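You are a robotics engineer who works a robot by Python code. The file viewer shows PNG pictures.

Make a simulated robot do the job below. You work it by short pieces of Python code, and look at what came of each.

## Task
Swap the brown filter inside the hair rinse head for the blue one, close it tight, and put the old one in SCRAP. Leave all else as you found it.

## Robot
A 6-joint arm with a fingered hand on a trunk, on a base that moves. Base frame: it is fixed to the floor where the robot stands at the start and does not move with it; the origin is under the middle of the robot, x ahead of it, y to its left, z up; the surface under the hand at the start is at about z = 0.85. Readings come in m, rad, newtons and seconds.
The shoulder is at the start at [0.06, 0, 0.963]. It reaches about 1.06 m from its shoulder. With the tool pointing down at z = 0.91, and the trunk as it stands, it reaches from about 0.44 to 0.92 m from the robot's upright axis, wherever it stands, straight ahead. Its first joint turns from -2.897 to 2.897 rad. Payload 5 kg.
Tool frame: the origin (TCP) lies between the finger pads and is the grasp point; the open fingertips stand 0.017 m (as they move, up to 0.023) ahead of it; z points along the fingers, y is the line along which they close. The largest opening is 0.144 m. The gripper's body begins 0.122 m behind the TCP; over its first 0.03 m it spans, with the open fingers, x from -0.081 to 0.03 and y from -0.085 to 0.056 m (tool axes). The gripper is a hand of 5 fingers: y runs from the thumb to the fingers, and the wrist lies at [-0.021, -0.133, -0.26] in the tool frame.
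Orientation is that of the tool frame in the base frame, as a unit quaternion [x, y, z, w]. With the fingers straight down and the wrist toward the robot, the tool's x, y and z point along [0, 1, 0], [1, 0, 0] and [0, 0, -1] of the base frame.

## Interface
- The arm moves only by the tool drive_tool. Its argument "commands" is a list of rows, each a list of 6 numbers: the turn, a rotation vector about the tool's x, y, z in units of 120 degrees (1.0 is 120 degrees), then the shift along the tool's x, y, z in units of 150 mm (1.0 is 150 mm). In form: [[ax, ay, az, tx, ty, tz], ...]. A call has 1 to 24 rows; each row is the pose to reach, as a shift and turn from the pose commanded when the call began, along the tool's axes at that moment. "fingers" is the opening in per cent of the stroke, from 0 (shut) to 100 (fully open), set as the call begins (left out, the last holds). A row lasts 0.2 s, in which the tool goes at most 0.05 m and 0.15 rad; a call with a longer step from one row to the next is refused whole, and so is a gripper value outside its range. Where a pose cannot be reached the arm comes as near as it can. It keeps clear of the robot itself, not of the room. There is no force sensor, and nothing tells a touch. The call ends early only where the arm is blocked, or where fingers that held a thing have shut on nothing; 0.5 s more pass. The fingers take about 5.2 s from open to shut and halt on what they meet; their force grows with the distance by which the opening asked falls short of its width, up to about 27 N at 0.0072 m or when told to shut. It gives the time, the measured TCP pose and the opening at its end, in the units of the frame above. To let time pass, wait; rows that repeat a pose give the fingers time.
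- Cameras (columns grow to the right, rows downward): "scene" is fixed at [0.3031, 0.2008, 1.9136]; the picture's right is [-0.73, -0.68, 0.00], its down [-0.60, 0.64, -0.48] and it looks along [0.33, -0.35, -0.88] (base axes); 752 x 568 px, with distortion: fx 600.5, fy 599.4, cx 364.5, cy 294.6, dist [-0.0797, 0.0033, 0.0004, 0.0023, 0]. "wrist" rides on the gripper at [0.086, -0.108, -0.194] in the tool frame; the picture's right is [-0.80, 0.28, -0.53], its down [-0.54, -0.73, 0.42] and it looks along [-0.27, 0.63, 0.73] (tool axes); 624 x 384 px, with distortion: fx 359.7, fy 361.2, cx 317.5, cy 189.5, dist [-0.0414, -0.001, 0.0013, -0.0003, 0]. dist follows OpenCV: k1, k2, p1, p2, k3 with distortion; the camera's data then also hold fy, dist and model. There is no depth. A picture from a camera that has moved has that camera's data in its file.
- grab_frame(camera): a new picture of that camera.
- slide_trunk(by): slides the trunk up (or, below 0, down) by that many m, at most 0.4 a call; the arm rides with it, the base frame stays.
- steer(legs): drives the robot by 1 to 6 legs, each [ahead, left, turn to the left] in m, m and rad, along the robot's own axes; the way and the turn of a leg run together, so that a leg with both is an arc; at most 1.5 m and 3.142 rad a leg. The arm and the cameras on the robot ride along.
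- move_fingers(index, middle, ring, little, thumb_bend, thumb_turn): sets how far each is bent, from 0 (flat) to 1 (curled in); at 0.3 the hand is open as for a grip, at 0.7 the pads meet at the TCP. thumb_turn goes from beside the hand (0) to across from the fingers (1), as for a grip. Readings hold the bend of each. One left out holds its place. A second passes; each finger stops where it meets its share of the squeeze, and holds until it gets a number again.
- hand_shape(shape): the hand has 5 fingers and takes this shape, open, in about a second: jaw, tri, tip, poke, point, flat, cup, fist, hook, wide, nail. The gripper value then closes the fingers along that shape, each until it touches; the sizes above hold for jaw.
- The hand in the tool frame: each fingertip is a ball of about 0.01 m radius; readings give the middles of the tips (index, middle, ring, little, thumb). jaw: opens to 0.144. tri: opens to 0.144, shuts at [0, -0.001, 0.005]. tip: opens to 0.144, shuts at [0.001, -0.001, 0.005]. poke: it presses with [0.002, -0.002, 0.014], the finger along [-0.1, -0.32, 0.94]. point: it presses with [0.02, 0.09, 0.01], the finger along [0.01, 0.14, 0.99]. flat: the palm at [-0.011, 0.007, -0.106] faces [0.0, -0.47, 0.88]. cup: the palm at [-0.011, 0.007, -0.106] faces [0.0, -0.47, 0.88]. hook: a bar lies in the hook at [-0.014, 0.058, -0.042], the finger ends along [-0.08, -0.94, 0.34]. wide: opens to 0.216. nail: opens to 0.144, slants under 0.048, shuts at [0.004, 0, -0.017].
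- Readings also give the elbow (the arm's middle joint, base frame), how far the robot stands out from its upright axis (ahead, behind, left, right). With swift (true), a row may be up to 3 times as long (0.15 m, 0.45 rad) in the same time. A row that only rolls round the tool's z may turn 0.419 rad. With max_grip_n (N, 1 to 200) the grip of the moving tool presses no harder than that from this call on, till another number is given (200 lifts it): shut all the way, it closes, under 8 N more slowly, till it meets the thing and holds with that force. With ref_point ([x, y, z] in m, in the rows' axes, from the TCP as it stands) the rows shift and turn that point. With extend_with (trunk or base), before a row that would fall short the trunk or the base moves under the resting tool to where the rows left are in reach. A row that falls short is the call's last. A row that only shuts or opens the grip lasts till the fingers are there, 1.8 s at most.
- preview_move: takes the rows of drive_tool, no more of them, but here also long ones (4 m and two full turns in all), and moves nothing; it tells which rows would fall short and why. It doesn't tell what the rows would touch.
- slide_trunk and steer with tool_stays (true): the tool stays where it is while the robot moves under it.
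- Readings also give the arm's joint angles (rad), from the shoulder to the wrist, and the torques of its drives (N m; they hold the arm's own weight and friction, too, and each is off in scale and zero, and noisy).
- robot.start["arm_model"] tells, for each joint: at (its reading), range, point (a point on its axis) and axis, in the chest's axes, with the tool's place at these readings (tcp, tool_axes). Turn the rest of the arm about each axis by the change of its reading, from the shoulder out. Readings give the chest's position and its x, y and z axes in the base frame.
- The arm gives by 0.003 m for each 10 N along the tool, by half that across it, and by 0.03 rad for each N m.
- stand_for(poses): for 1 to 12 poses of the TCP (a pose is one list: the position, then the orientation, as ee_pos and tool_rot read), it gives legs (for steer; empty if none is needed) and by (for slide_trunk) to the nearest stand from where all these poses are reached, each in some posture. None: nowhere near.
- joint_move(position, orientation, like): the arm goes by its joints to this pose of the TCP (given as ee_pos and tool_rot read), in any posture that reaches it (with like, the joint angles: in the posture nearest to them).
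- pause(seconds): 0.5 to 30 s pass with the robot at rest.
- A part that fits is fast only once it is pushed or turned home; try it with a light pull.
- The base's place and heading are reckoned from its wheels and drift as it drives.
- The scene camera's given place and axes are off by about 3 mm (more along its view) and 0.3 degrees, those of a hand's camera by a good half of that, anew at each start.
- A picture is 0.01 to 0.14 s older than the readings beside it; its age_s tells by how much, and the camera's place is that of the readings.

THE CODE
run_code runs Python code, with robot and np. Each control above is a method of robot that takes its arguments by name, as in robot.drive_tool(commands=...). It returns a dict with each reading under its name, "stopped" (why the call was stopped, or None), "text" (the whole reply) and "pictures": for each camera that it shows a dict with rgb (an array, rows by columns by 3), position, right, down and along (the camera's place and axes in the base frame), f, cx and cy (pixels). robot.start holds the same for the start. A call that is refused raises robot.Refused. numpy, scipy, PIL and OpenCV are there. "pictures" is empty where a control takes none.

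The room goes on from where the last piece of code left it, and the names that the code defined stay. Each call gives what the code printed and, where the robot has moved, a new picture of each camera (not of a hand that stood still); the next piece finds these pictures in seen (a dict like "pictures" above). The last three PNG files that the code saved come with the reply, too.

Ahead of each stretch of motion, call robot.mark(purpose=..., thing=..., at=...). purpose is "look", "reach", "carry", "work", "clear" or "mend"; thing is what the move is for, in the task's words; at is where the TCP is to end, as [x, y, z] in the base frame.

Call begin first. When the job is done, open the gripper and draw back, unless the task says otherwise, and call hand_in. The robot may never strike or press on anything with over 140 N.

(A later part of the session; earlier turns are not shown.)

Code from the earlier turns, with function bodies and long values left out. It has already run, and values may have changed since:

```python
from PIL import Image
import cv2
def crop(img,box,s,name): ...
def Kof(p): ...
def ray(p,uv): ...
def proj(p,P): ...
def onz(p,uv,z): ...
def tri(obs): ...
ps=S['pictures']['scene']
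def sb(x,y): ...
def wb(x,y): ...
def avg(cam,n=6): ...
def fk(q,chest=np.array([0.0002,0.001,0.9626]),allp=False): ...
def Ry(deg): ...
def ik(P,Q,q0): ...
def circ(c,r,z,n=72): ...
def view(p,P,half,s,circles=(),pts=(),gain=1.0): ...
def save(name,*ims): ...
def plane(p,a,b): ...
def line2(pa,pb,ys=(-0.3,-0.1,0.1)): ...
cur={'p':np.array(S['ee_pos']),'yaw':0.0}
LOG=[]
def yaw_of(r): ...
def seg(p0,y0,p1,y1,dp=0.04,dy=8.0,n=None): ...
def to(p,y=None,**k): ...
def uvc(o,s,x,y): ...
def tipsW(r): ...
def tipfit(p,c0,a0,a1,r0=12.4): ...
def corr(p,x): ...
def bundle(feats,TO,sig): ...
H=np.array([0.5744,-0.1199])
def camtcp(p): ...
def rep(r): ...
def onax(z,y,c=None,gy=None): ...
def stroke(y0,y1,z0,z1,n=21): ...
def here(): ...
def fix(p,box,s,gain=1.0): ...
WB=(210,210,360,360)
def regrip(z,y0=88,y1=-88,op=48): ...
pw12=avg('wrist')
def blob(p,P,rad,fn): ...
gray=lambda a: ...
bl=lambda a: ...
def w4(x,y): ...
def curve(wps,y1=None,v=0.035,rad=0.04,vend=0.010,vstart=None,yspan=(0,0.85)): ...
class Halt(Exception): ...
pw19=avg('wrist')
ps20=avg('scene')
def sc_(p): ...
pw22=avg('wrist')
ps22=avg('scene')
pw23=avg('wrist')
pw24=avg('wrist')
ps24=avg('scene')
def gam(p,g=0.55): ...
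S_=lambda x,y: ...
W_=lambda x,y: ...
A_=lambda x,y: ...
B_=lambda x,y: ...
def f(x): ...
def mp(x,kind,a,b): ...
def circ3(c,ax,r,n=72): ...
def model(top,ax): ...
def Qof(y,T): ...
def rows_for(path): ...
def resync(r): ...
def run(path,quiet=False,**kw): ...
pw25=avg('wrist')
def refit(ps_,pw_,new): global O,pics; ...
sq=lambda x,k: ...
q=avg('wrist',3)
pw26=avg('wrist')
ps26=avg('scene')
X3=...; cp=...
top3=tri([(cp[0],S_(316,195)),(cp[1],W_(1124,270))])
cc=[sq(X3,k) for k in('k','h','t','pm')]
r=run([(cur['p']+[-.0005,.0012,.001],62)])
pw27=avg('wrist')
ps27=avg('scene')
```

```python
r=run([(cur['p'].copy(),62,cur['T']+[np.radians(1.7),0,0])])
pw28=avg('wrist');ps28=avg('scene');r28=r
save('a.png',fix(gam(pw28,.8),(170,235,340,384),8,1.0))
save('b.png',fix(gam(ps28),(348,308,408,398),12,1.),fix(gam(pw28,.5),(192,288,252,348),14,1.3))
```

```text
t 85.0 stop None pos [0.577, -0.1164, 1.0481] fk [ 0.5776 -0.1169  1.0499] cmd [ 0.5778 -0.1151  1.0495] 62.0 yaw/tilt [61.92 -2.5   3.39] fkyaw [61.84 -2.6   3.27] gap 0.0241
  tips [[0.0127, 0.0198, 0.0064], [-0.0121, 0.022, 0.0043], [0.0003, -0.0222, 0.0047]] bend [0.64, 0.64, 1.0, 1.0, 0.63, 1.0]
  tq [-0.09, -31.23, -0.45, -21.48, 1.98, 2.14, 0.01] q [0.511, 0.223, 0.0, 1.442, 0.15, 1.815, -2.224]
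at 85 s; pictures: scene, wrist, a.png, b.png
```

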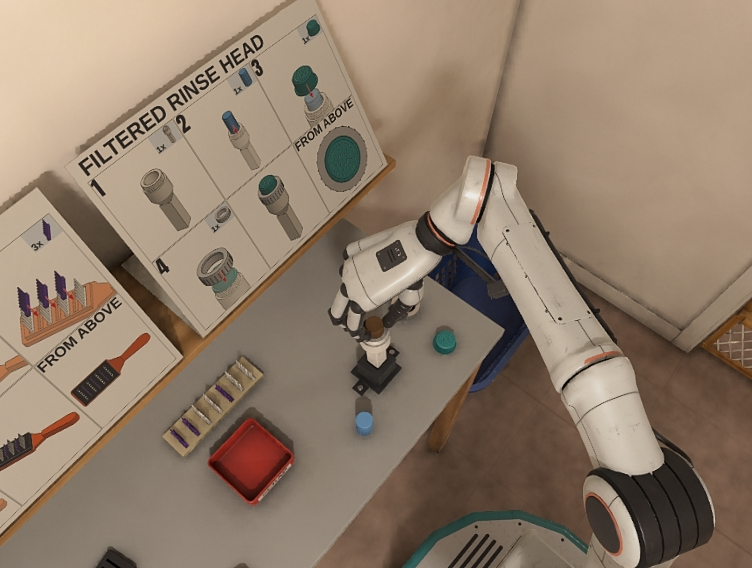

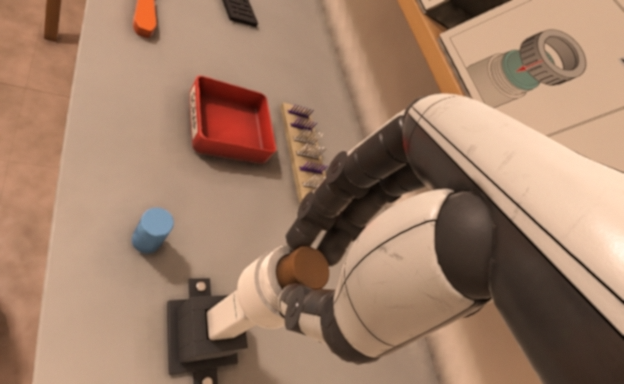

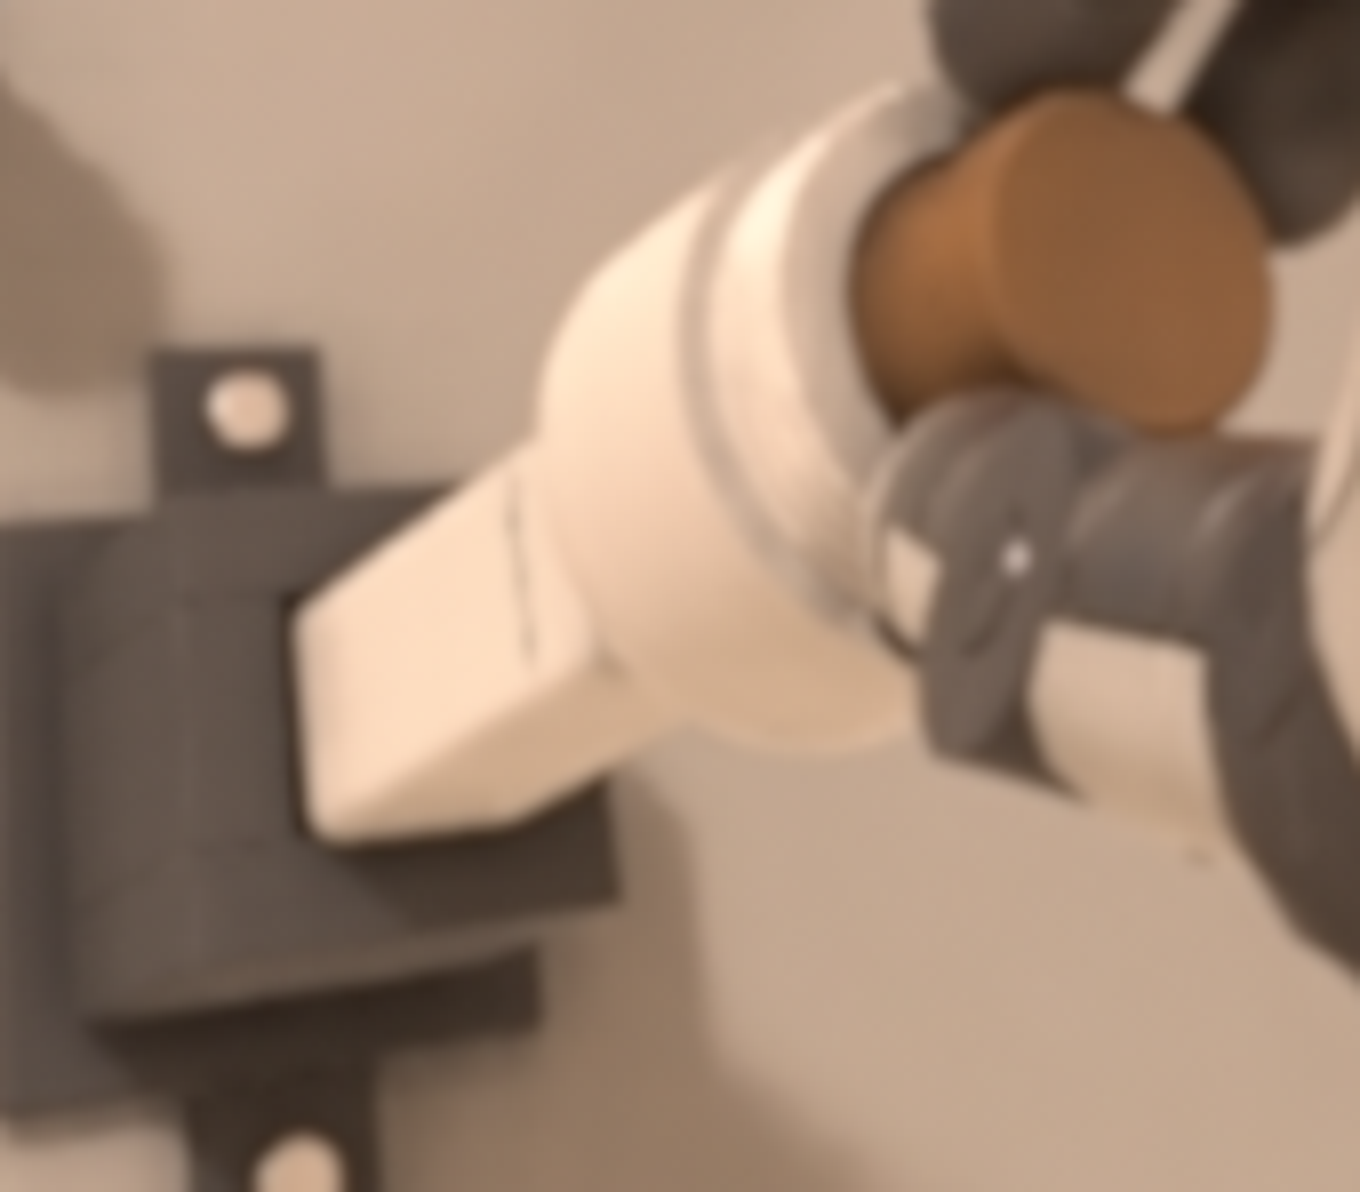

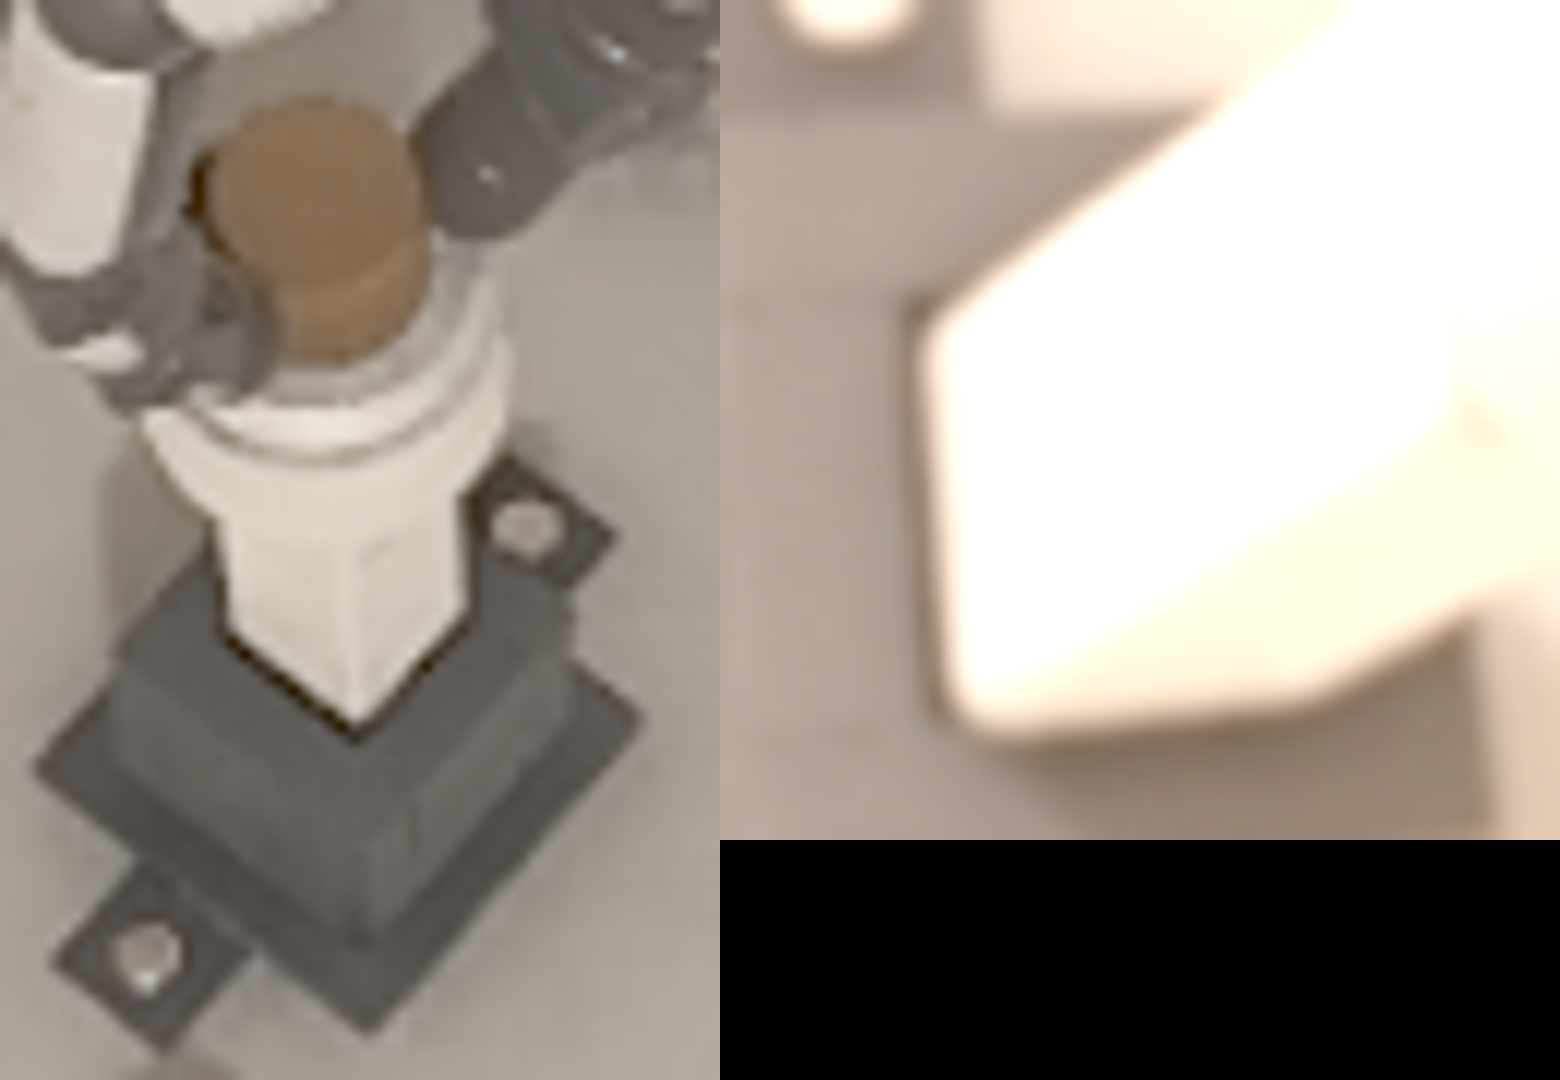

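```python
th=0.0594;HC=np.array([0.5752,-0.1208]);ux=np.array([np.cos(th),np.sin(th),0]);uy=np.array([-np.sin(th),np.cos(th),0])
SLm=np.r_[HC,.8545]+.047*uy;SRm=np.r_[HC,.8545]-.047*uy
def reg(p):
    q=dict(p)
    if p['f']>500: d=(np.array(S_(145,955))-proj(p,SLm)[0]+np.array(S_(529,526))-proj(p,SRm)[0])/2
    else: d=blob(p,SLm,8,gray)-proj(p,SLm)[0]
    q['cx']=p['cx']+d[0];q['cy']=p['cy']+d[1];return q
def warp(p,z=.899,half=.03,n=480):
    g=np.linspace(-half,half,n);X,Y=np.meshgrid(g,-g)
    P=np.r_[HC,z]+X.reshape(-1,1)*ux+Y.reshape(-1,1)*uy;uv=proj(p,P).reshape(n,n,2).astype(np.float32)
    return cv2.remap(np.asarray(p['rgb'],np.float32),uv[...,0],uv[...,1],cv2.INTER_CUBIC)
def deco(a):
    a=(255*(np.clip(a,0,255)/255)**.6).astype(np.uint8).copy()
    for h in(13.1,25.1):
        for t in np.linspace(-h,h,15):
            for x,y in((t,h),(t,-h),(h,t),(-h,t)): cv2.circle(a,(int(round(239.5+8*x)),int(round(239.5+8*y))),1,(255,0,0),-1)
    return a
pw28=avg('wrist',16);ps28=avg('scene',16)
Wp=[warp(reg(p)) for p in(pw19,pw22,pw28)];Sp=[warp(reg(p)) for p in(ps22,ps24,ps28)]
Image.fromarray(np.vstack([np.hstack([deco(a) for a in Wp]),np.hstack([deco(a) for a in Sp])])).save('a.png')
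lin=lambda a:((np.clip(a,0,255)/255)**2.2).mean(2)
def edge(prof,rev=False):
    g=np.linspace(-30,30,480);d=np.gradient(prof)*(-1 if rev else 1);m=(np.abs(np.abs(g)-13)<5)&((g>0) if rev else (g<0));k=np.argmax(d*m);w=np.clip(d[k-14:k+15]-.3*d[k],0,None);return round(float((g[k-14:k+15]*w).sum()/w.sum()),2)
for n,a in zip(('w19','w22','w28'),Wp):
    L=lin(a);print(n,'-x edge',[edge(L[i:i+30].mean(0)) for i in(180,230,280)],'-y edge',[-edge(L[:,i:i+30].mean(1),True) for i in(175,225,275)])
for n,a in zip(('s22','s24','s28'),Sp):
    L=lin(a);print(n,'-x edge',[edge(L[i:i+30].mean(0)) for i in(180,230,280)],'+y edge',[-edge(L[:,i:i+30].mean(1)) for i in(175,225,275)])
```

```text
w19 -x edge [-13.49, -13.68, -13.47] -y edge [-10.14, -15.12, -18.67]
w22 -x edge [-13.53, -13.54, -13.39] -y edge [-9.51, -10.42, -15.79]
w28 -x edge [-11.62, -11.61, -11.66] -y edge [-13.71, -14.03, -14.17]
s22 -x edge [-13.09, -13.28, -13.36] +y edge [13.29, 13.28, 13.17]
s24 -x edge [-15.0, -15.31, -15.42] +y edge [16.38, 16.51, 16.24]
s28 -x edge [-11.07, -11.1, -11.26] +y edge [10.32, 10.38, 10.39]
at 85 s; pictures: a.png
```

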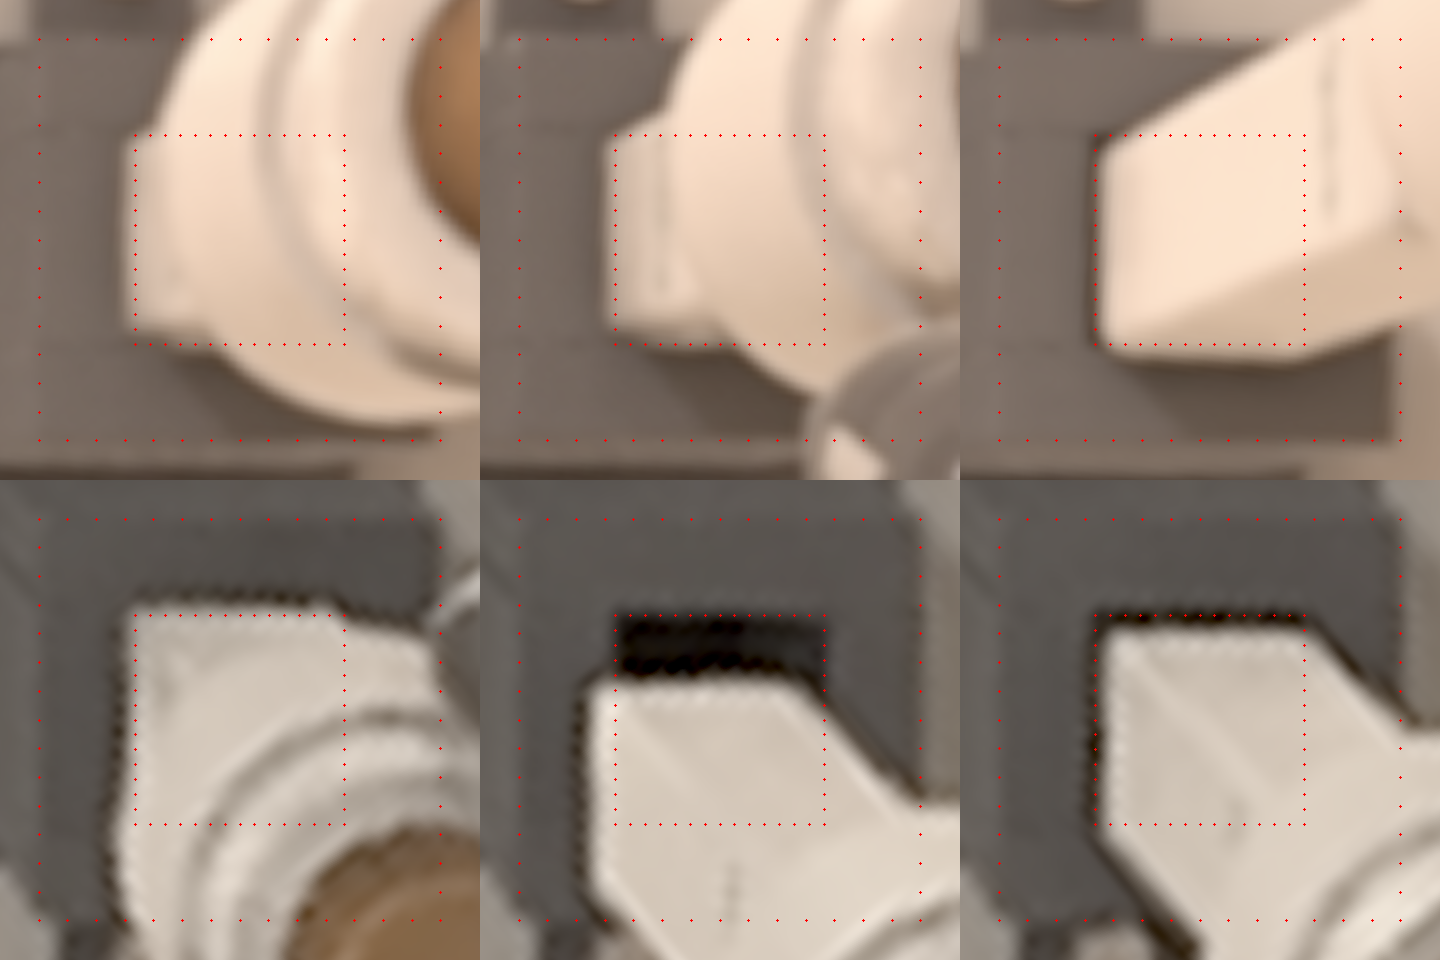

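```python
bx=(265,235,340,300)
def nd(a,b):
    A=np.asarray(a['rgb']).mean(2);B=np.asarray(b['rgb']).mean(2);B=B*A[235:300,265:340].mean()/B[235:300,265:340].mean()
    return {'rgb':np.repeat((128+6*(B-A))[...,None],3,2)}
Image.fromarray(np.vstack([np.hstack([fix(p,bx,7,1.3) for p in(pw23,pw24,pw25)]),np.hstack([fix(p,bx,7,1.3) for p in(pw26,pw27,pw28)]),np.hstack([fix(nd(a,b),bx,7) for a,b in((pw25,pw26),(pw26,pw27),(pw27,pw28))])])).save('a.png')
```

```text
at 85 s; pictures: a.png
```

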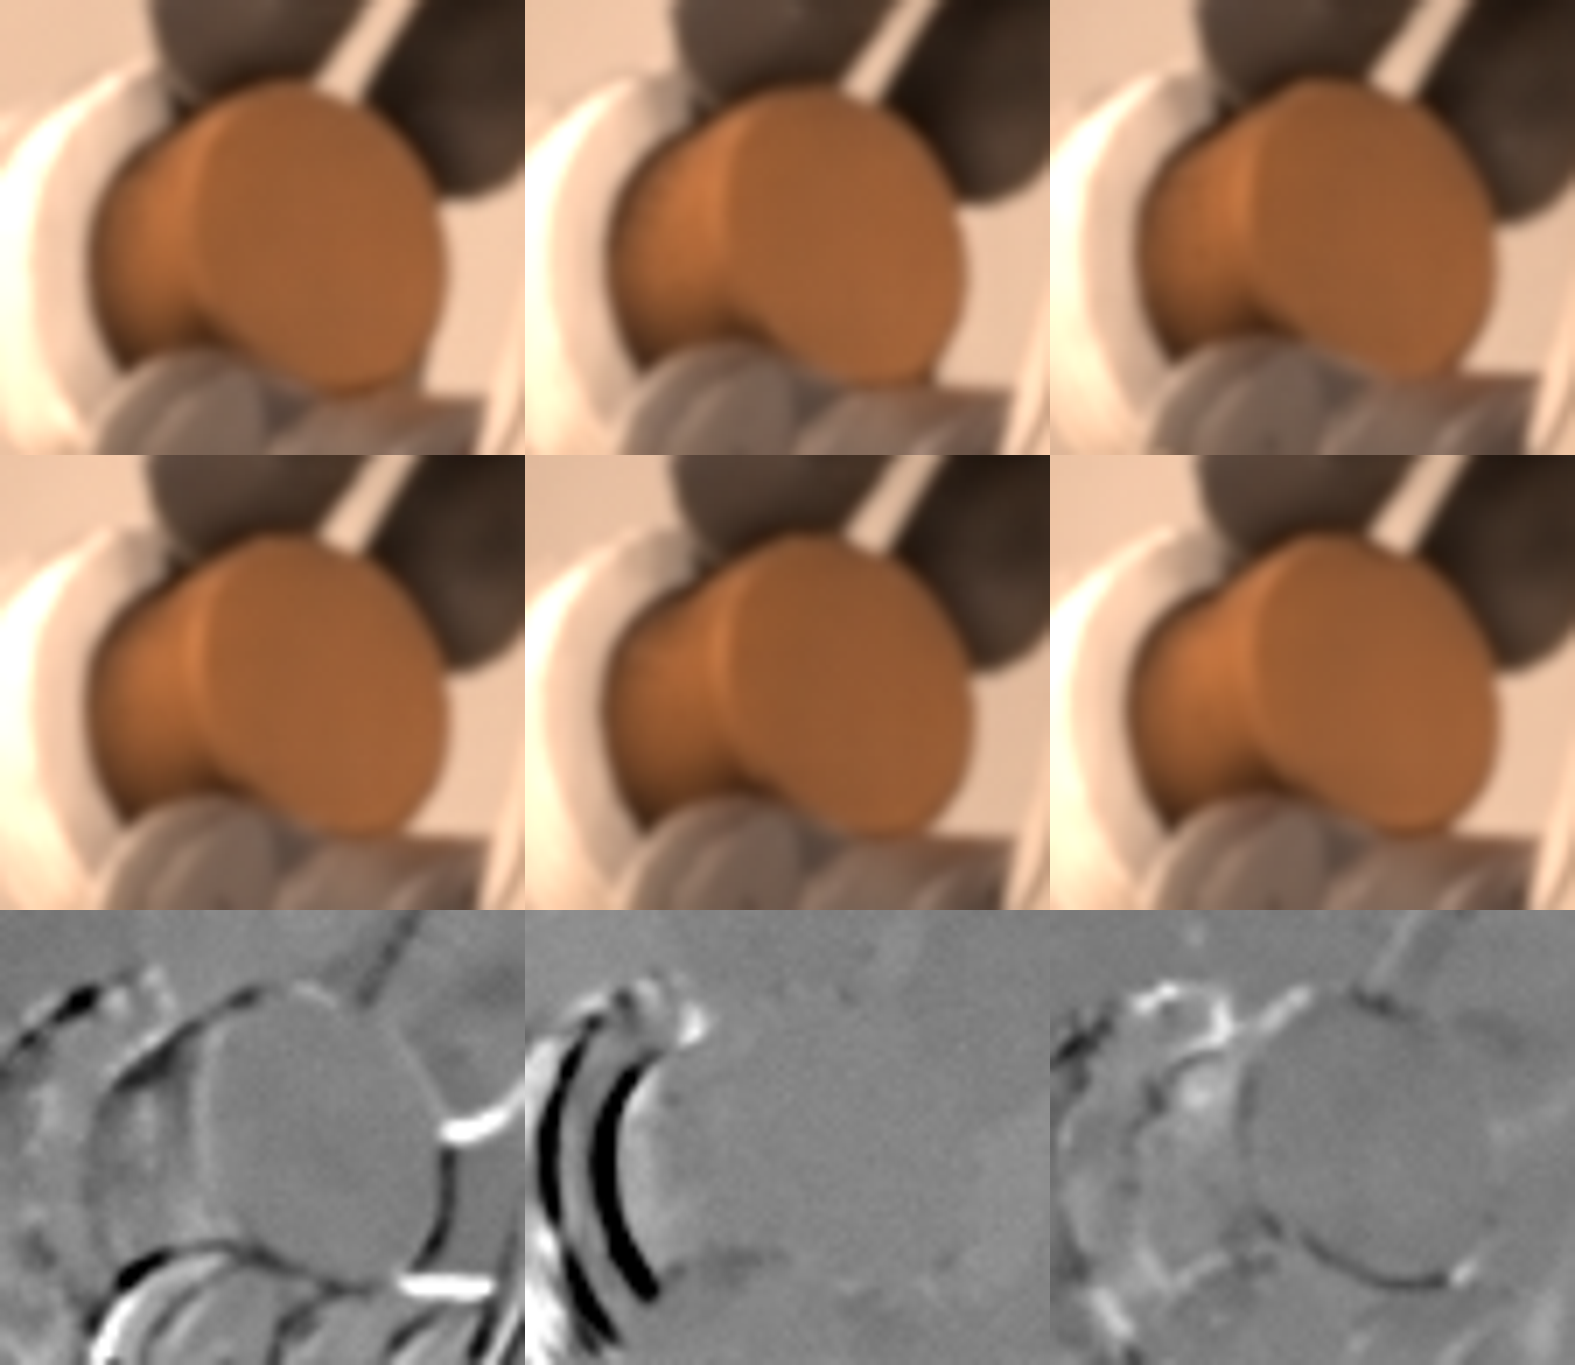

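```python
def gaps(name='a.png'):
    pw_=avg('wrist',10);ps_=avg('scene',10)
    a=warp(reg(pw_));b=warp(reg(ps_))
    L=lin(a);print('w -x edge',[edge(L[i:i+30].mean(0)) for i in(180,230,280)],'-y edge',[-edge(L[:,i:i+30].mean(1),True) for i in(175,225,275)])
    L=lin(b);print('s -x edge',[edge(L[i:i+30].mean(0)) for i in(180,230,280)],'+y edge',[-edge(L[:,i:i+30].mean(1)) for i in(175,225,275)])
    save(name,deco(a),deco(b),fix(pw_,(190,225,350,385),3));return pw_,ps_
r=run([(cur['p']+[0,0,.002],63,cur['T']+np.radians([0.7,1.0,0]))])
pw29,ps29=gaps()
```

```text
t 85.5 stop None pos [0.5771, -0.1157, 1.0512] fk [ 0.5772 -0.1157  1.052 ] cmd [ 0.5778 -0.1151  1.0515] 63.0 yaw/tilt [62.96 -1.69  4.08] fkyaw [62.95 -1.75  4.07] gap 0.024
  tips [[0.0127, 0.0198, 0.0064], [-0.0121, 0.022, 0.0043], [0.0, -0.0232, 0.0044]] bend [0.64, 0.64, 1.0, 1.0, 0.63, 1.0]
  tq [0.24, -30.85, -0.27, -20.68, 1.92, 2.2, 0.04] q [0.511, 0.243, 0.0, 1.414, 0.131, 1.861, -2.244]
w -x edge [-13.27, -13.39, -13.49] -y edge [-9.35, -12.65, -16.99]
s -x edge [-13.06, -13.3, -13.5] +y edge [13.26, 13.32, 13.17]
at 86 s; pictures: scene, wrist, a.png
```

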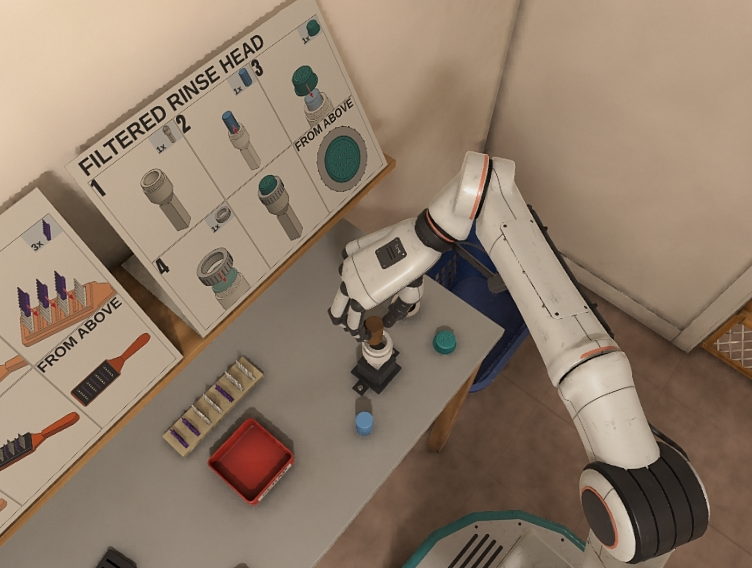

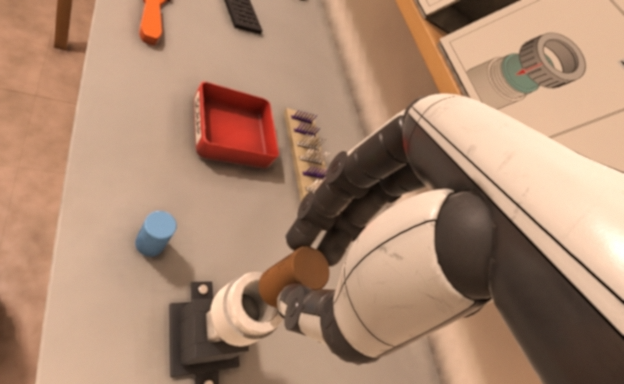

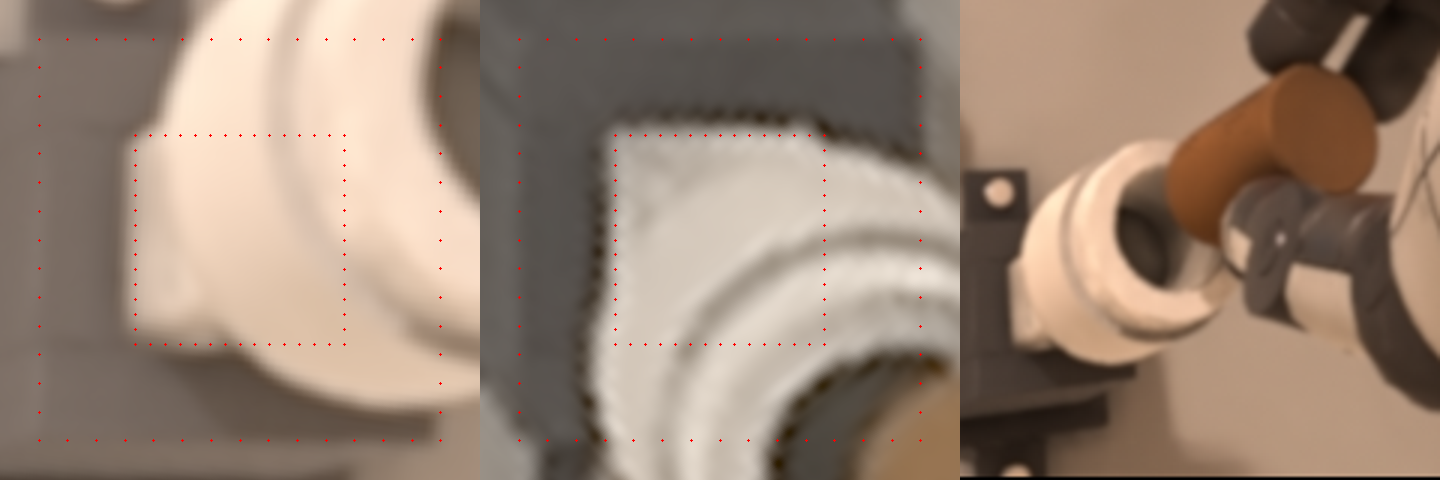

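```python
print([(round(yaw_of(x)[0]),x['finger_gap'],round(x['stands out'][0]-x['ee_pos'][0],3)) for x in LOG[-22:]])
save('a.png',fix(pw22,(440,0,624,200),4),fix(pw12,(480,0,624,200),4))
save('b.png',view(ps20,[*H,.95],30,10,gain=1.2),view(ps29,[*H,.95],30,10,gain=1.2))
line2(plane(ps,(140+0/4,300+440/4),(140+460/4,300)),plane(pw12,(531,0),(587,155)),ys=(-.26,-.12,.16))
```

```text
[(88, 0.0443, 0.09), (88, 0.0443, 0.09), (-88, 0.0686, 0.1), (-88, 0.0436, 0.099), (88, 0.0433, 0.09), (88, 0.0428, 0.091), (62, 0.042, 0.094), (62, 0.0737, 0.094), (62, 0.0691, 0.093), (62, 0.0606, 0.094), (62, 0.0377, 0.094), (62, 0.0301, 0.093), (62, 0.0318, 0.095), (62, 0.0599, 0.095), (62, 0.0531, 0.095), (62, 0.0275, 0.095), (62, 0.0244, 0.094), (62, 0.022, 0.088), (62, 0.0237, 0.088), (62, 0.0237, 0.089), (62, 0.0241, 0.089), (63, 0.024, 0.09)]
crop origin 345 318 scale 10
crop origin 345 318 scale 10
[ 0.7229 -0.26    1.1226]
[ 0.7168 -0.12    1.122 ]
[0.7047 0.16   1.1206]
at 86 s; pictures: a.png, b.png
```

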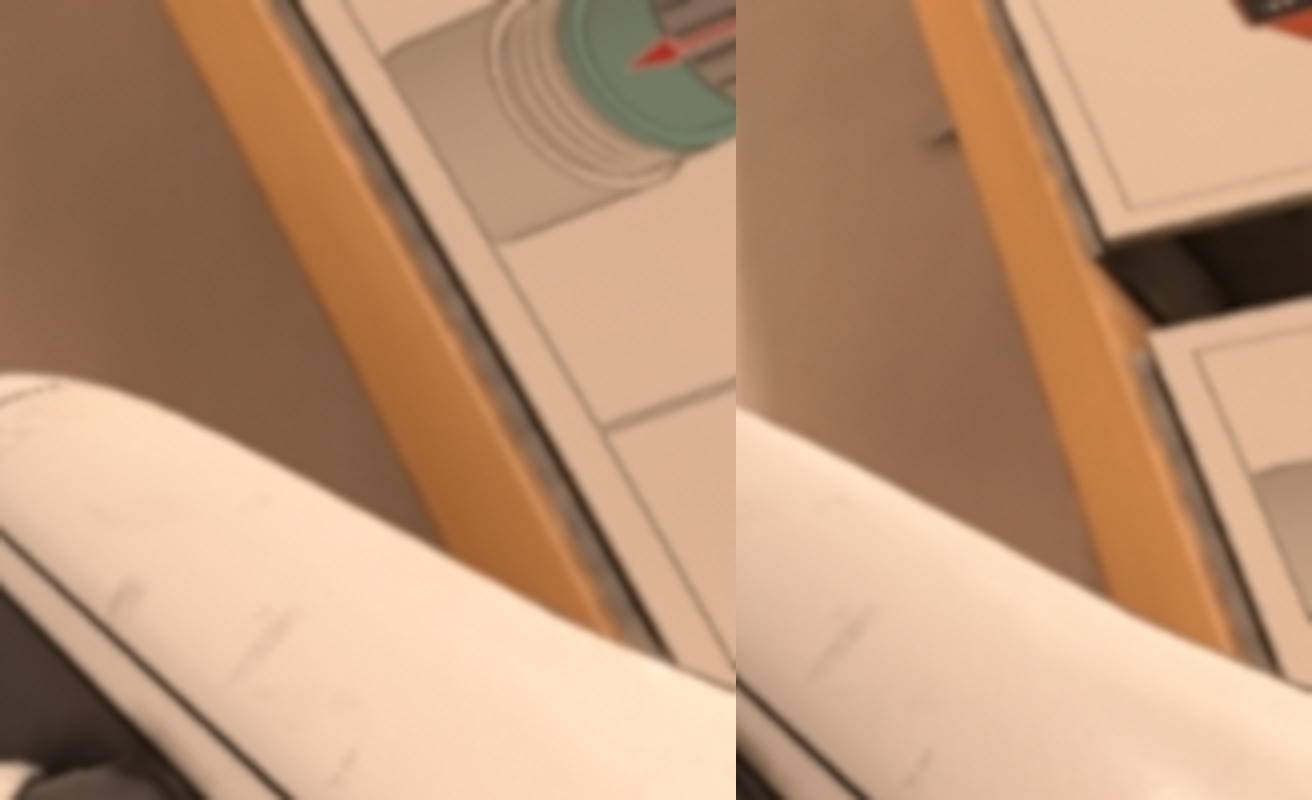

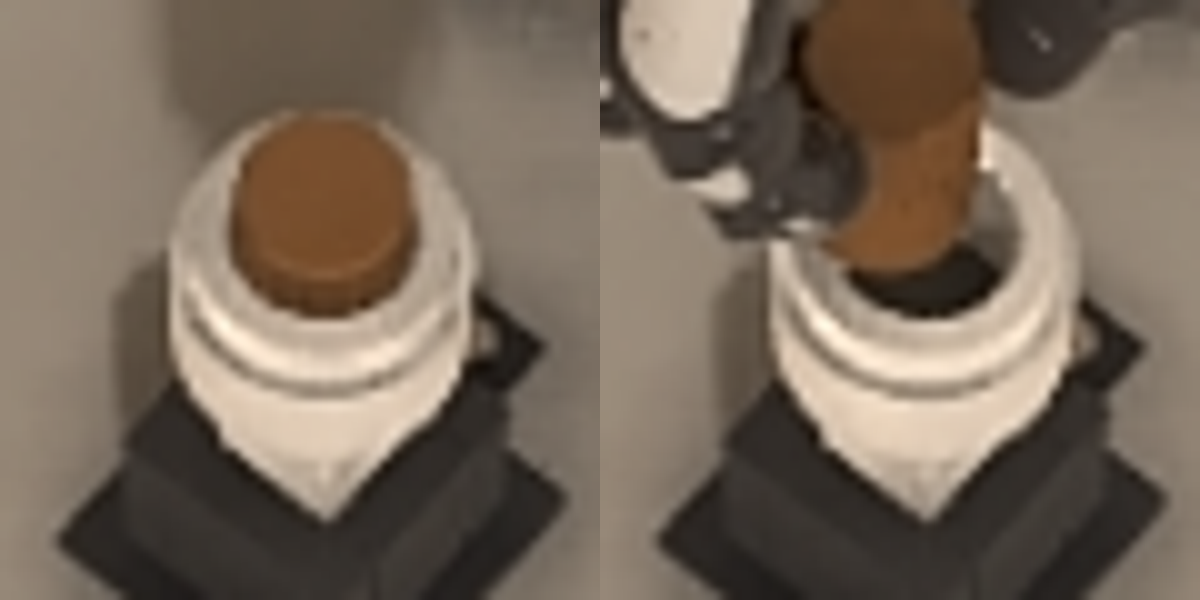

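```python
def withT(path,T1):
    T0=cur['T'].copy();n=len(path);return [(w[0],w[1],T0+(np.array(T1)-T0)*min(1,(k+1)/(0.7*n))) for k,w in enumerate(path)]
BIN=np.array([0.600,0.156])
robot.mark(purpose='carry',thing='brown filter',at=[*BIN,0.904])
path=withT(curve([[.575,-.04,1.05],[*BIN,.975],[*BIN,.904]],62,rad=.04,v=.035,vend=.006),np.radians([2.5,-2,0]))
print(len(path),robot.preview_move(commands=rows_for(path))['text'])
r=run(path)
pw30=avg('wrist');ps30=avg('scene')
save('a.png',fix(pw30,(190,180,390,380),4,1.1),view(ps30,[*BIN,.88],60,6,gain=1.3))
```

```text
13 every row is in reach
fingertips at the last pose, as now bent (base frame): [[0.599, 0.178, 0.897], [0.621, 0.169, 0.899], [0.626, 0.129, 0.995], [0.64, 0.119, 1.002], [0.589, 0.135, 0.897]]
t 88.4 stop None pos [0.6007, 0.1544, 0.9032] fk [0.5996 0.156  0.9039] cmd [0.6   0.156 0.904] 62.0 yaw/tilt [61.77 -2.09  2.19] fkyaw [61.89 -2.02  2.23] gap 0.0224
  tips [[0.0131, 0.0199, 0.0064], [-0.0121, 0.0218, 0.0057], [0.0012, -0.0226, 0.0041]] bend [0.64, 0.63, 1.0, 1.0, 0.63, 1.0]
  tq [1.53, -29.16, -0.52, -20.07, 1.23, 0.13, -0.07] q [-0.037, 0.178, 0.0, 1.852, 0.518, 1.028, -1.773]
crop origin 195 403 scale 6
at 88 s; pictures: scene, wrist, a.png
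```

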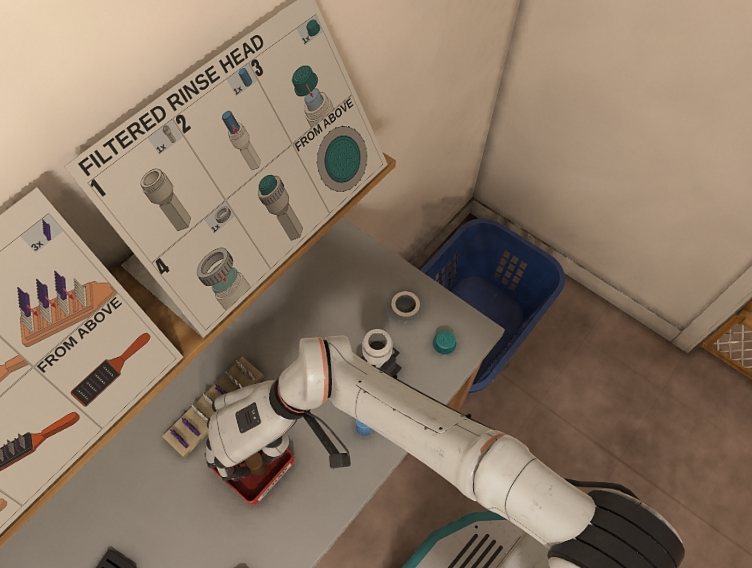

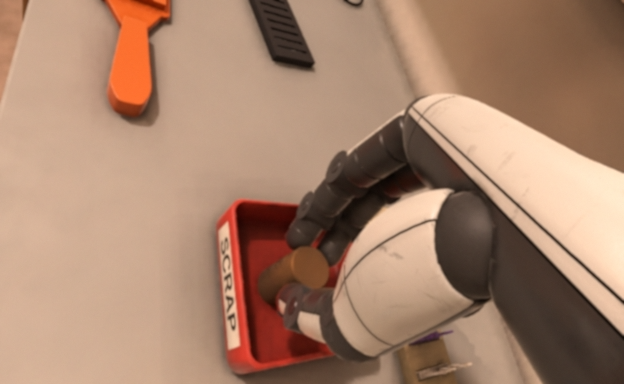

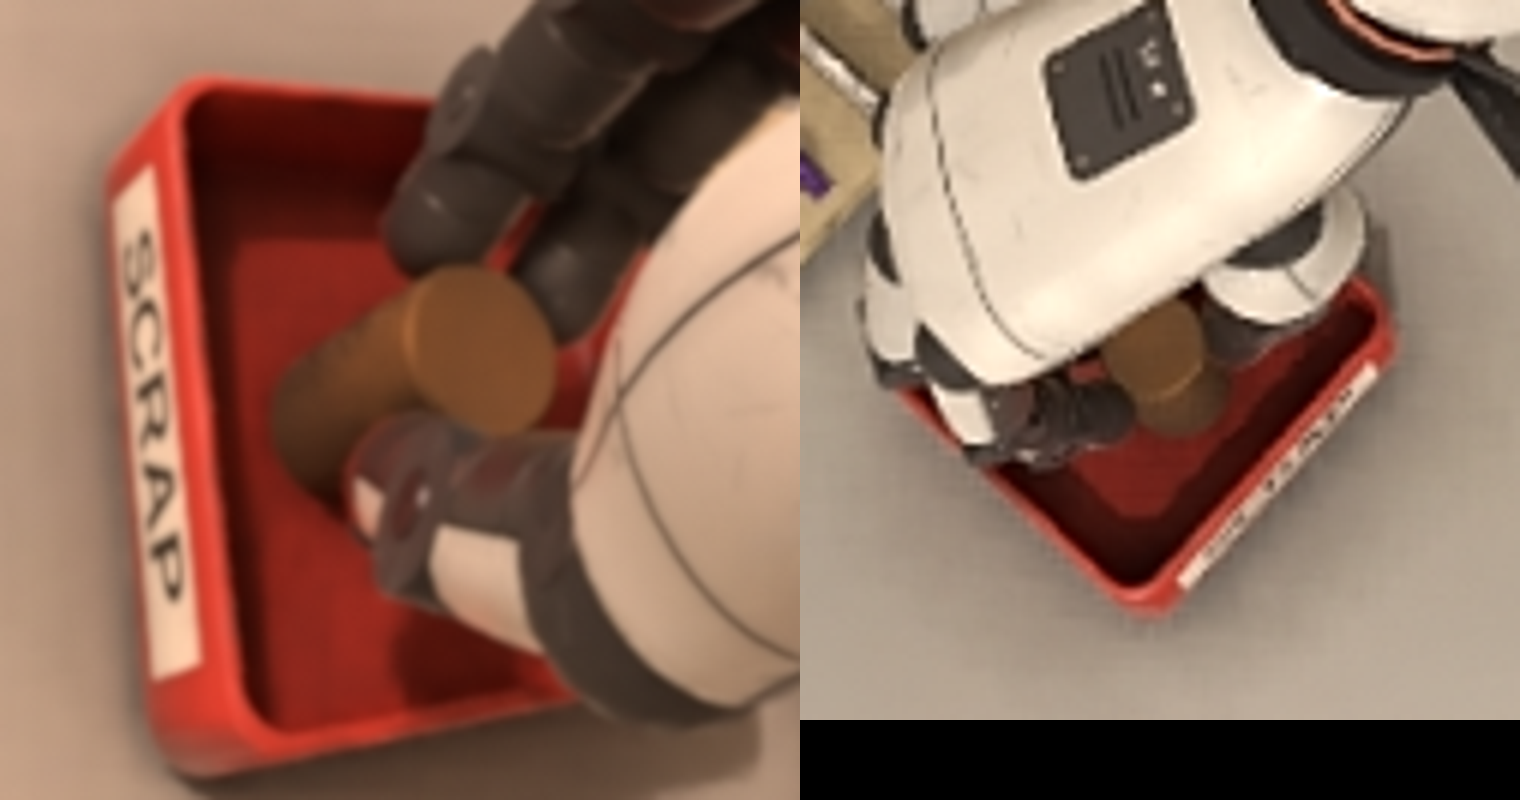

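```python
robot.mark(purpose='clear',thing='brown filter',at=[*BIN,0.904])
r=run(here(),fingers=38)
pw31=avg('wrist',3)
BL=np.array([0.5152,-0.0232]);TB=np.radians([2.0,-1.1,0])
gb=onax(0.8975,62,BL,gy=.001)[0]
robot.mark(purpose='reach',thing='blue filter',at=list(gb))
path=withT(curve([[*BIN,.95],[*gb[:2],.95],gb],62,rad=.03,v=.04,vend=.008,vstart=.018),TB)
r=run(path,fingers=38)
pw32=avg('wrist');ps32=avg('scene');r32=r
save('a.png',fix(pw22,WB,5,1.1),fix(pw32,WB,5,1.1))
save('b.png',fix(pw31,WB,5,1.1),view(ps32,[*BL,.89],45,8,gain=1.3))
```

```text
t 90.6 stop None pos [0.601, 0.154, 0.9027] fk [0.6001 0.1561 0.904 ] cmd [0.6   0.156 0.904] 62.0 yaw/tilt [61.77 -2.2   2.17] fkyaw [61.82 -2.11  2.26] gap 0.0535
  tips [[0.0132, 0.0377, 0.0058], [-0.0119, 0.0388, 0.0056], [-0.0003, -0.0388, 0.004]] bend [0.54, 0.54, 0.95, 0.96, 0.55, 1.0]
  tq [0.3, -30.09, -0.48, -21.41, 1.32, 0.74, 0.07] q [-0.037, 0.178, 0.0, 1.852, 0.52, 1.026, -1.773]
t 93.0 stop None pos [0.5164, -0.0241, 0.8972] fk [ 0.5155 -0.0251  0.897 ] cmd [ 0.5157 -0.0223  0.8975] 62.0 yaw/tilt [61.88 -0.89  1.67] fkyaw [61.88 -1.05  1.61] gap 0.0535
  tips [[0.0132, 0.0377, 0.0058], [-0.0119, 0.0388, 0.0056], [-0.0003, -0.0388, 0.004]] bend [0.54, 0.54, 0.95, 0.96, 0.55, 1.0]
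  tq [0.94, -25.27, -0.16, -19.79, 1.62, 1.99, 0.0] q [0.375, 0.052, 0.0, 2.016, 0.396, 1.319, -2.19]
crop origin 318 375 scale 8
at 93 s; pictures: scene, wrist, a.png, b.png
```

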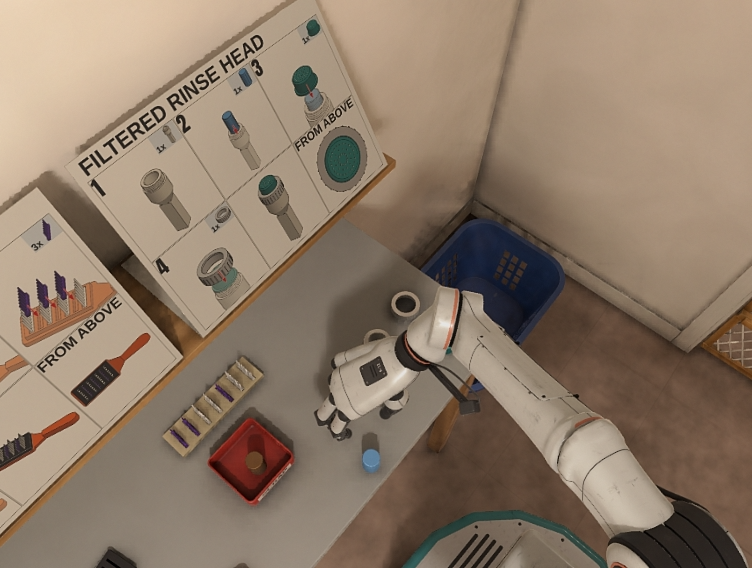

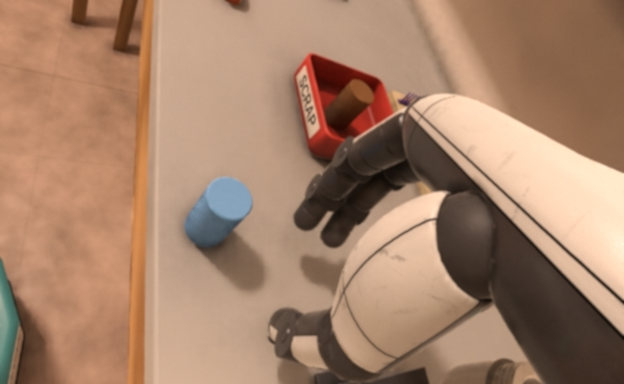

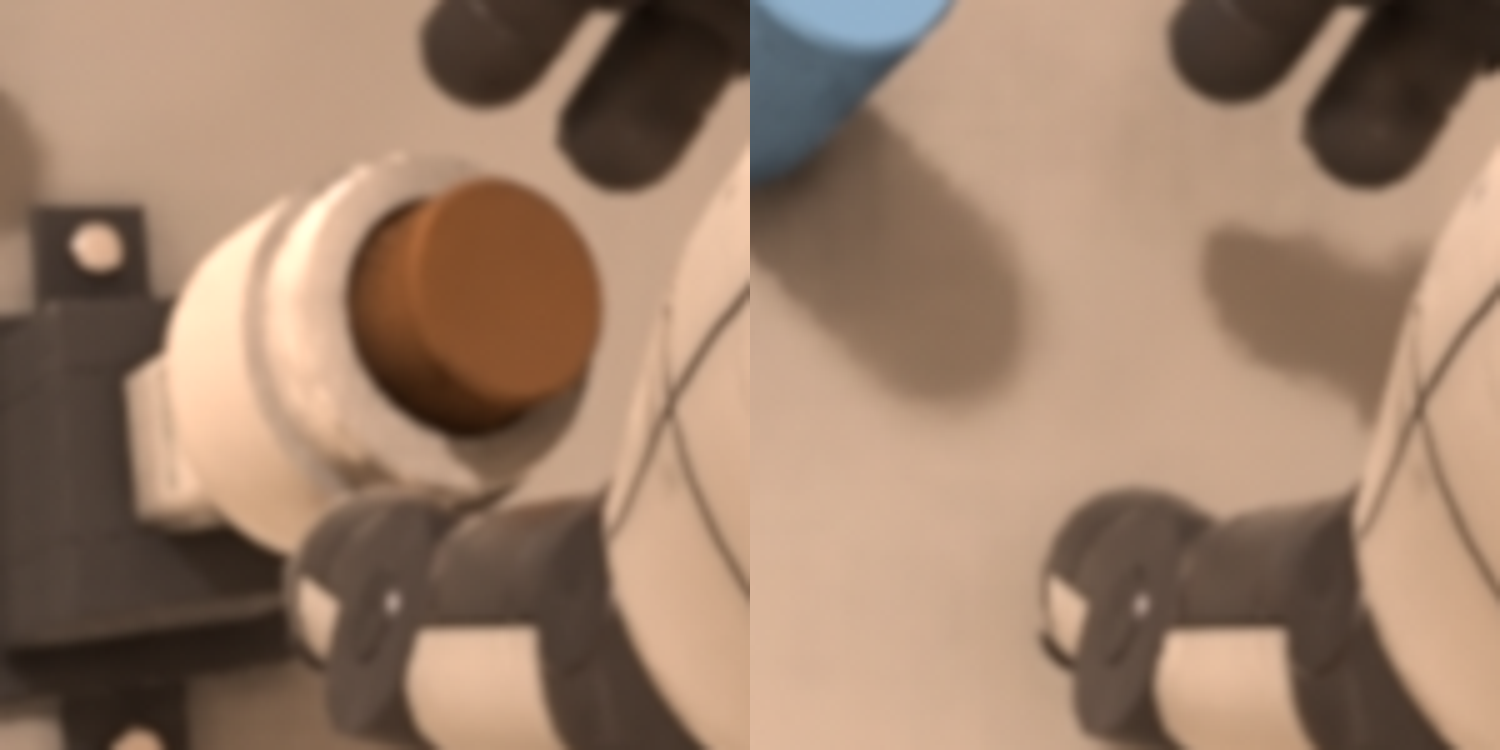

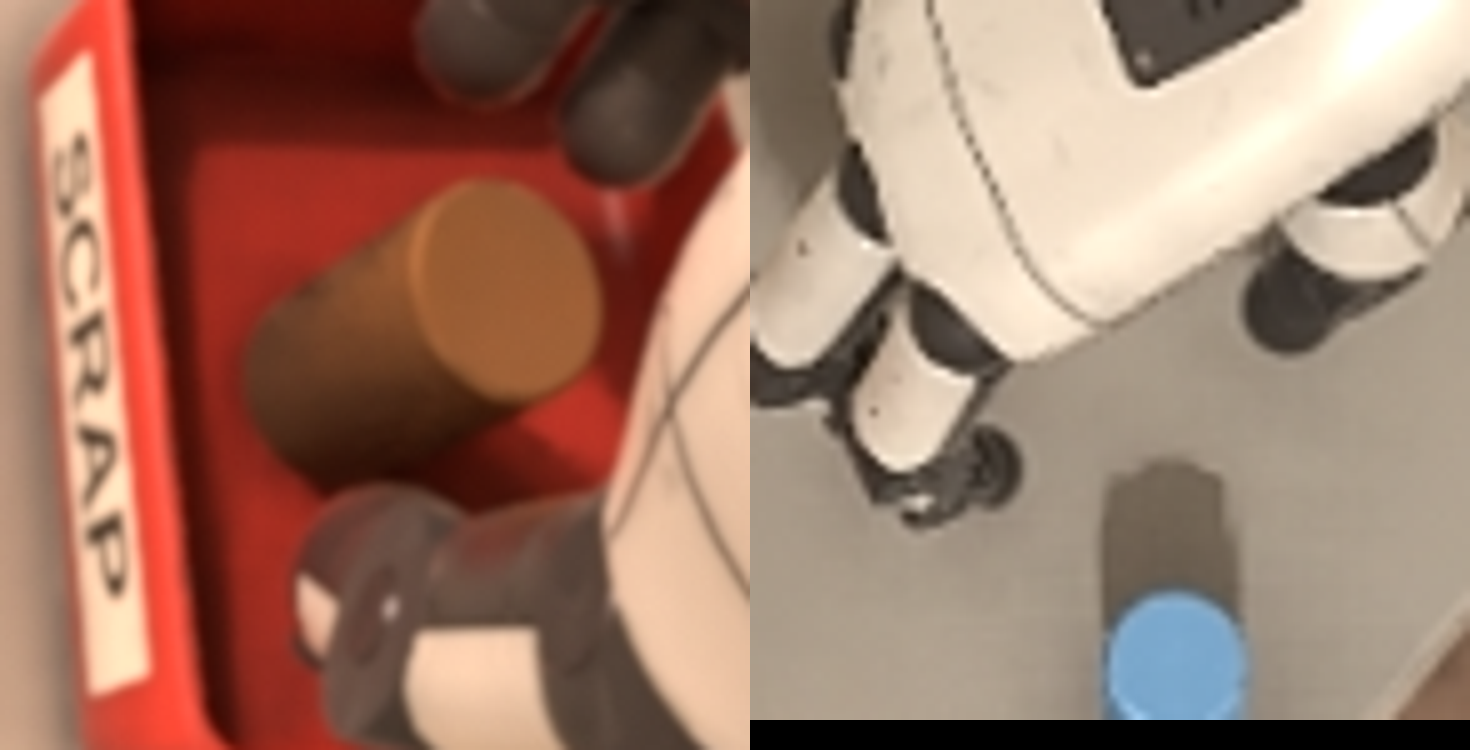

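```python
pw32=avg('wrist');ps32=avg('scene')
Bn=onz(pw32,(230,199),.8975);print(Bn,onz(sc_(ps32),(370.8,457),.8975),tri([(pw32,(230,199)),(sc_(ps32),(370.8,457))]))
print(camtcp(pw32)[0])
csb=[circ(Bn,.015,.897),circ(Bn,.015,.85)]
save('a.png',view(pw32,Bn-[0,0,.02],50,7,csb),view(sc_(ps32),Bn-[0,0,.02],25,14,csb))
d=np.abs(ps32['rgb']-ps29['rgb']).max(2);Image.fromarray(np.clip(d*4,0,255).astype(np.uint8)).resize((1504,1136)).save('b.png')
```

```text
[0.4635 0.0158 0.8975] [0.4614 0.0176 0.8975] (array([0.4628, 0.0169, 0.8961]), [0.0013, 0.0013])
[ 0.5167 -0.0256  0.8973]
crop origin 169 162 scale 7
crop origin 345 433 scale 14
at 93 s; pictures: a.png, b.png
```

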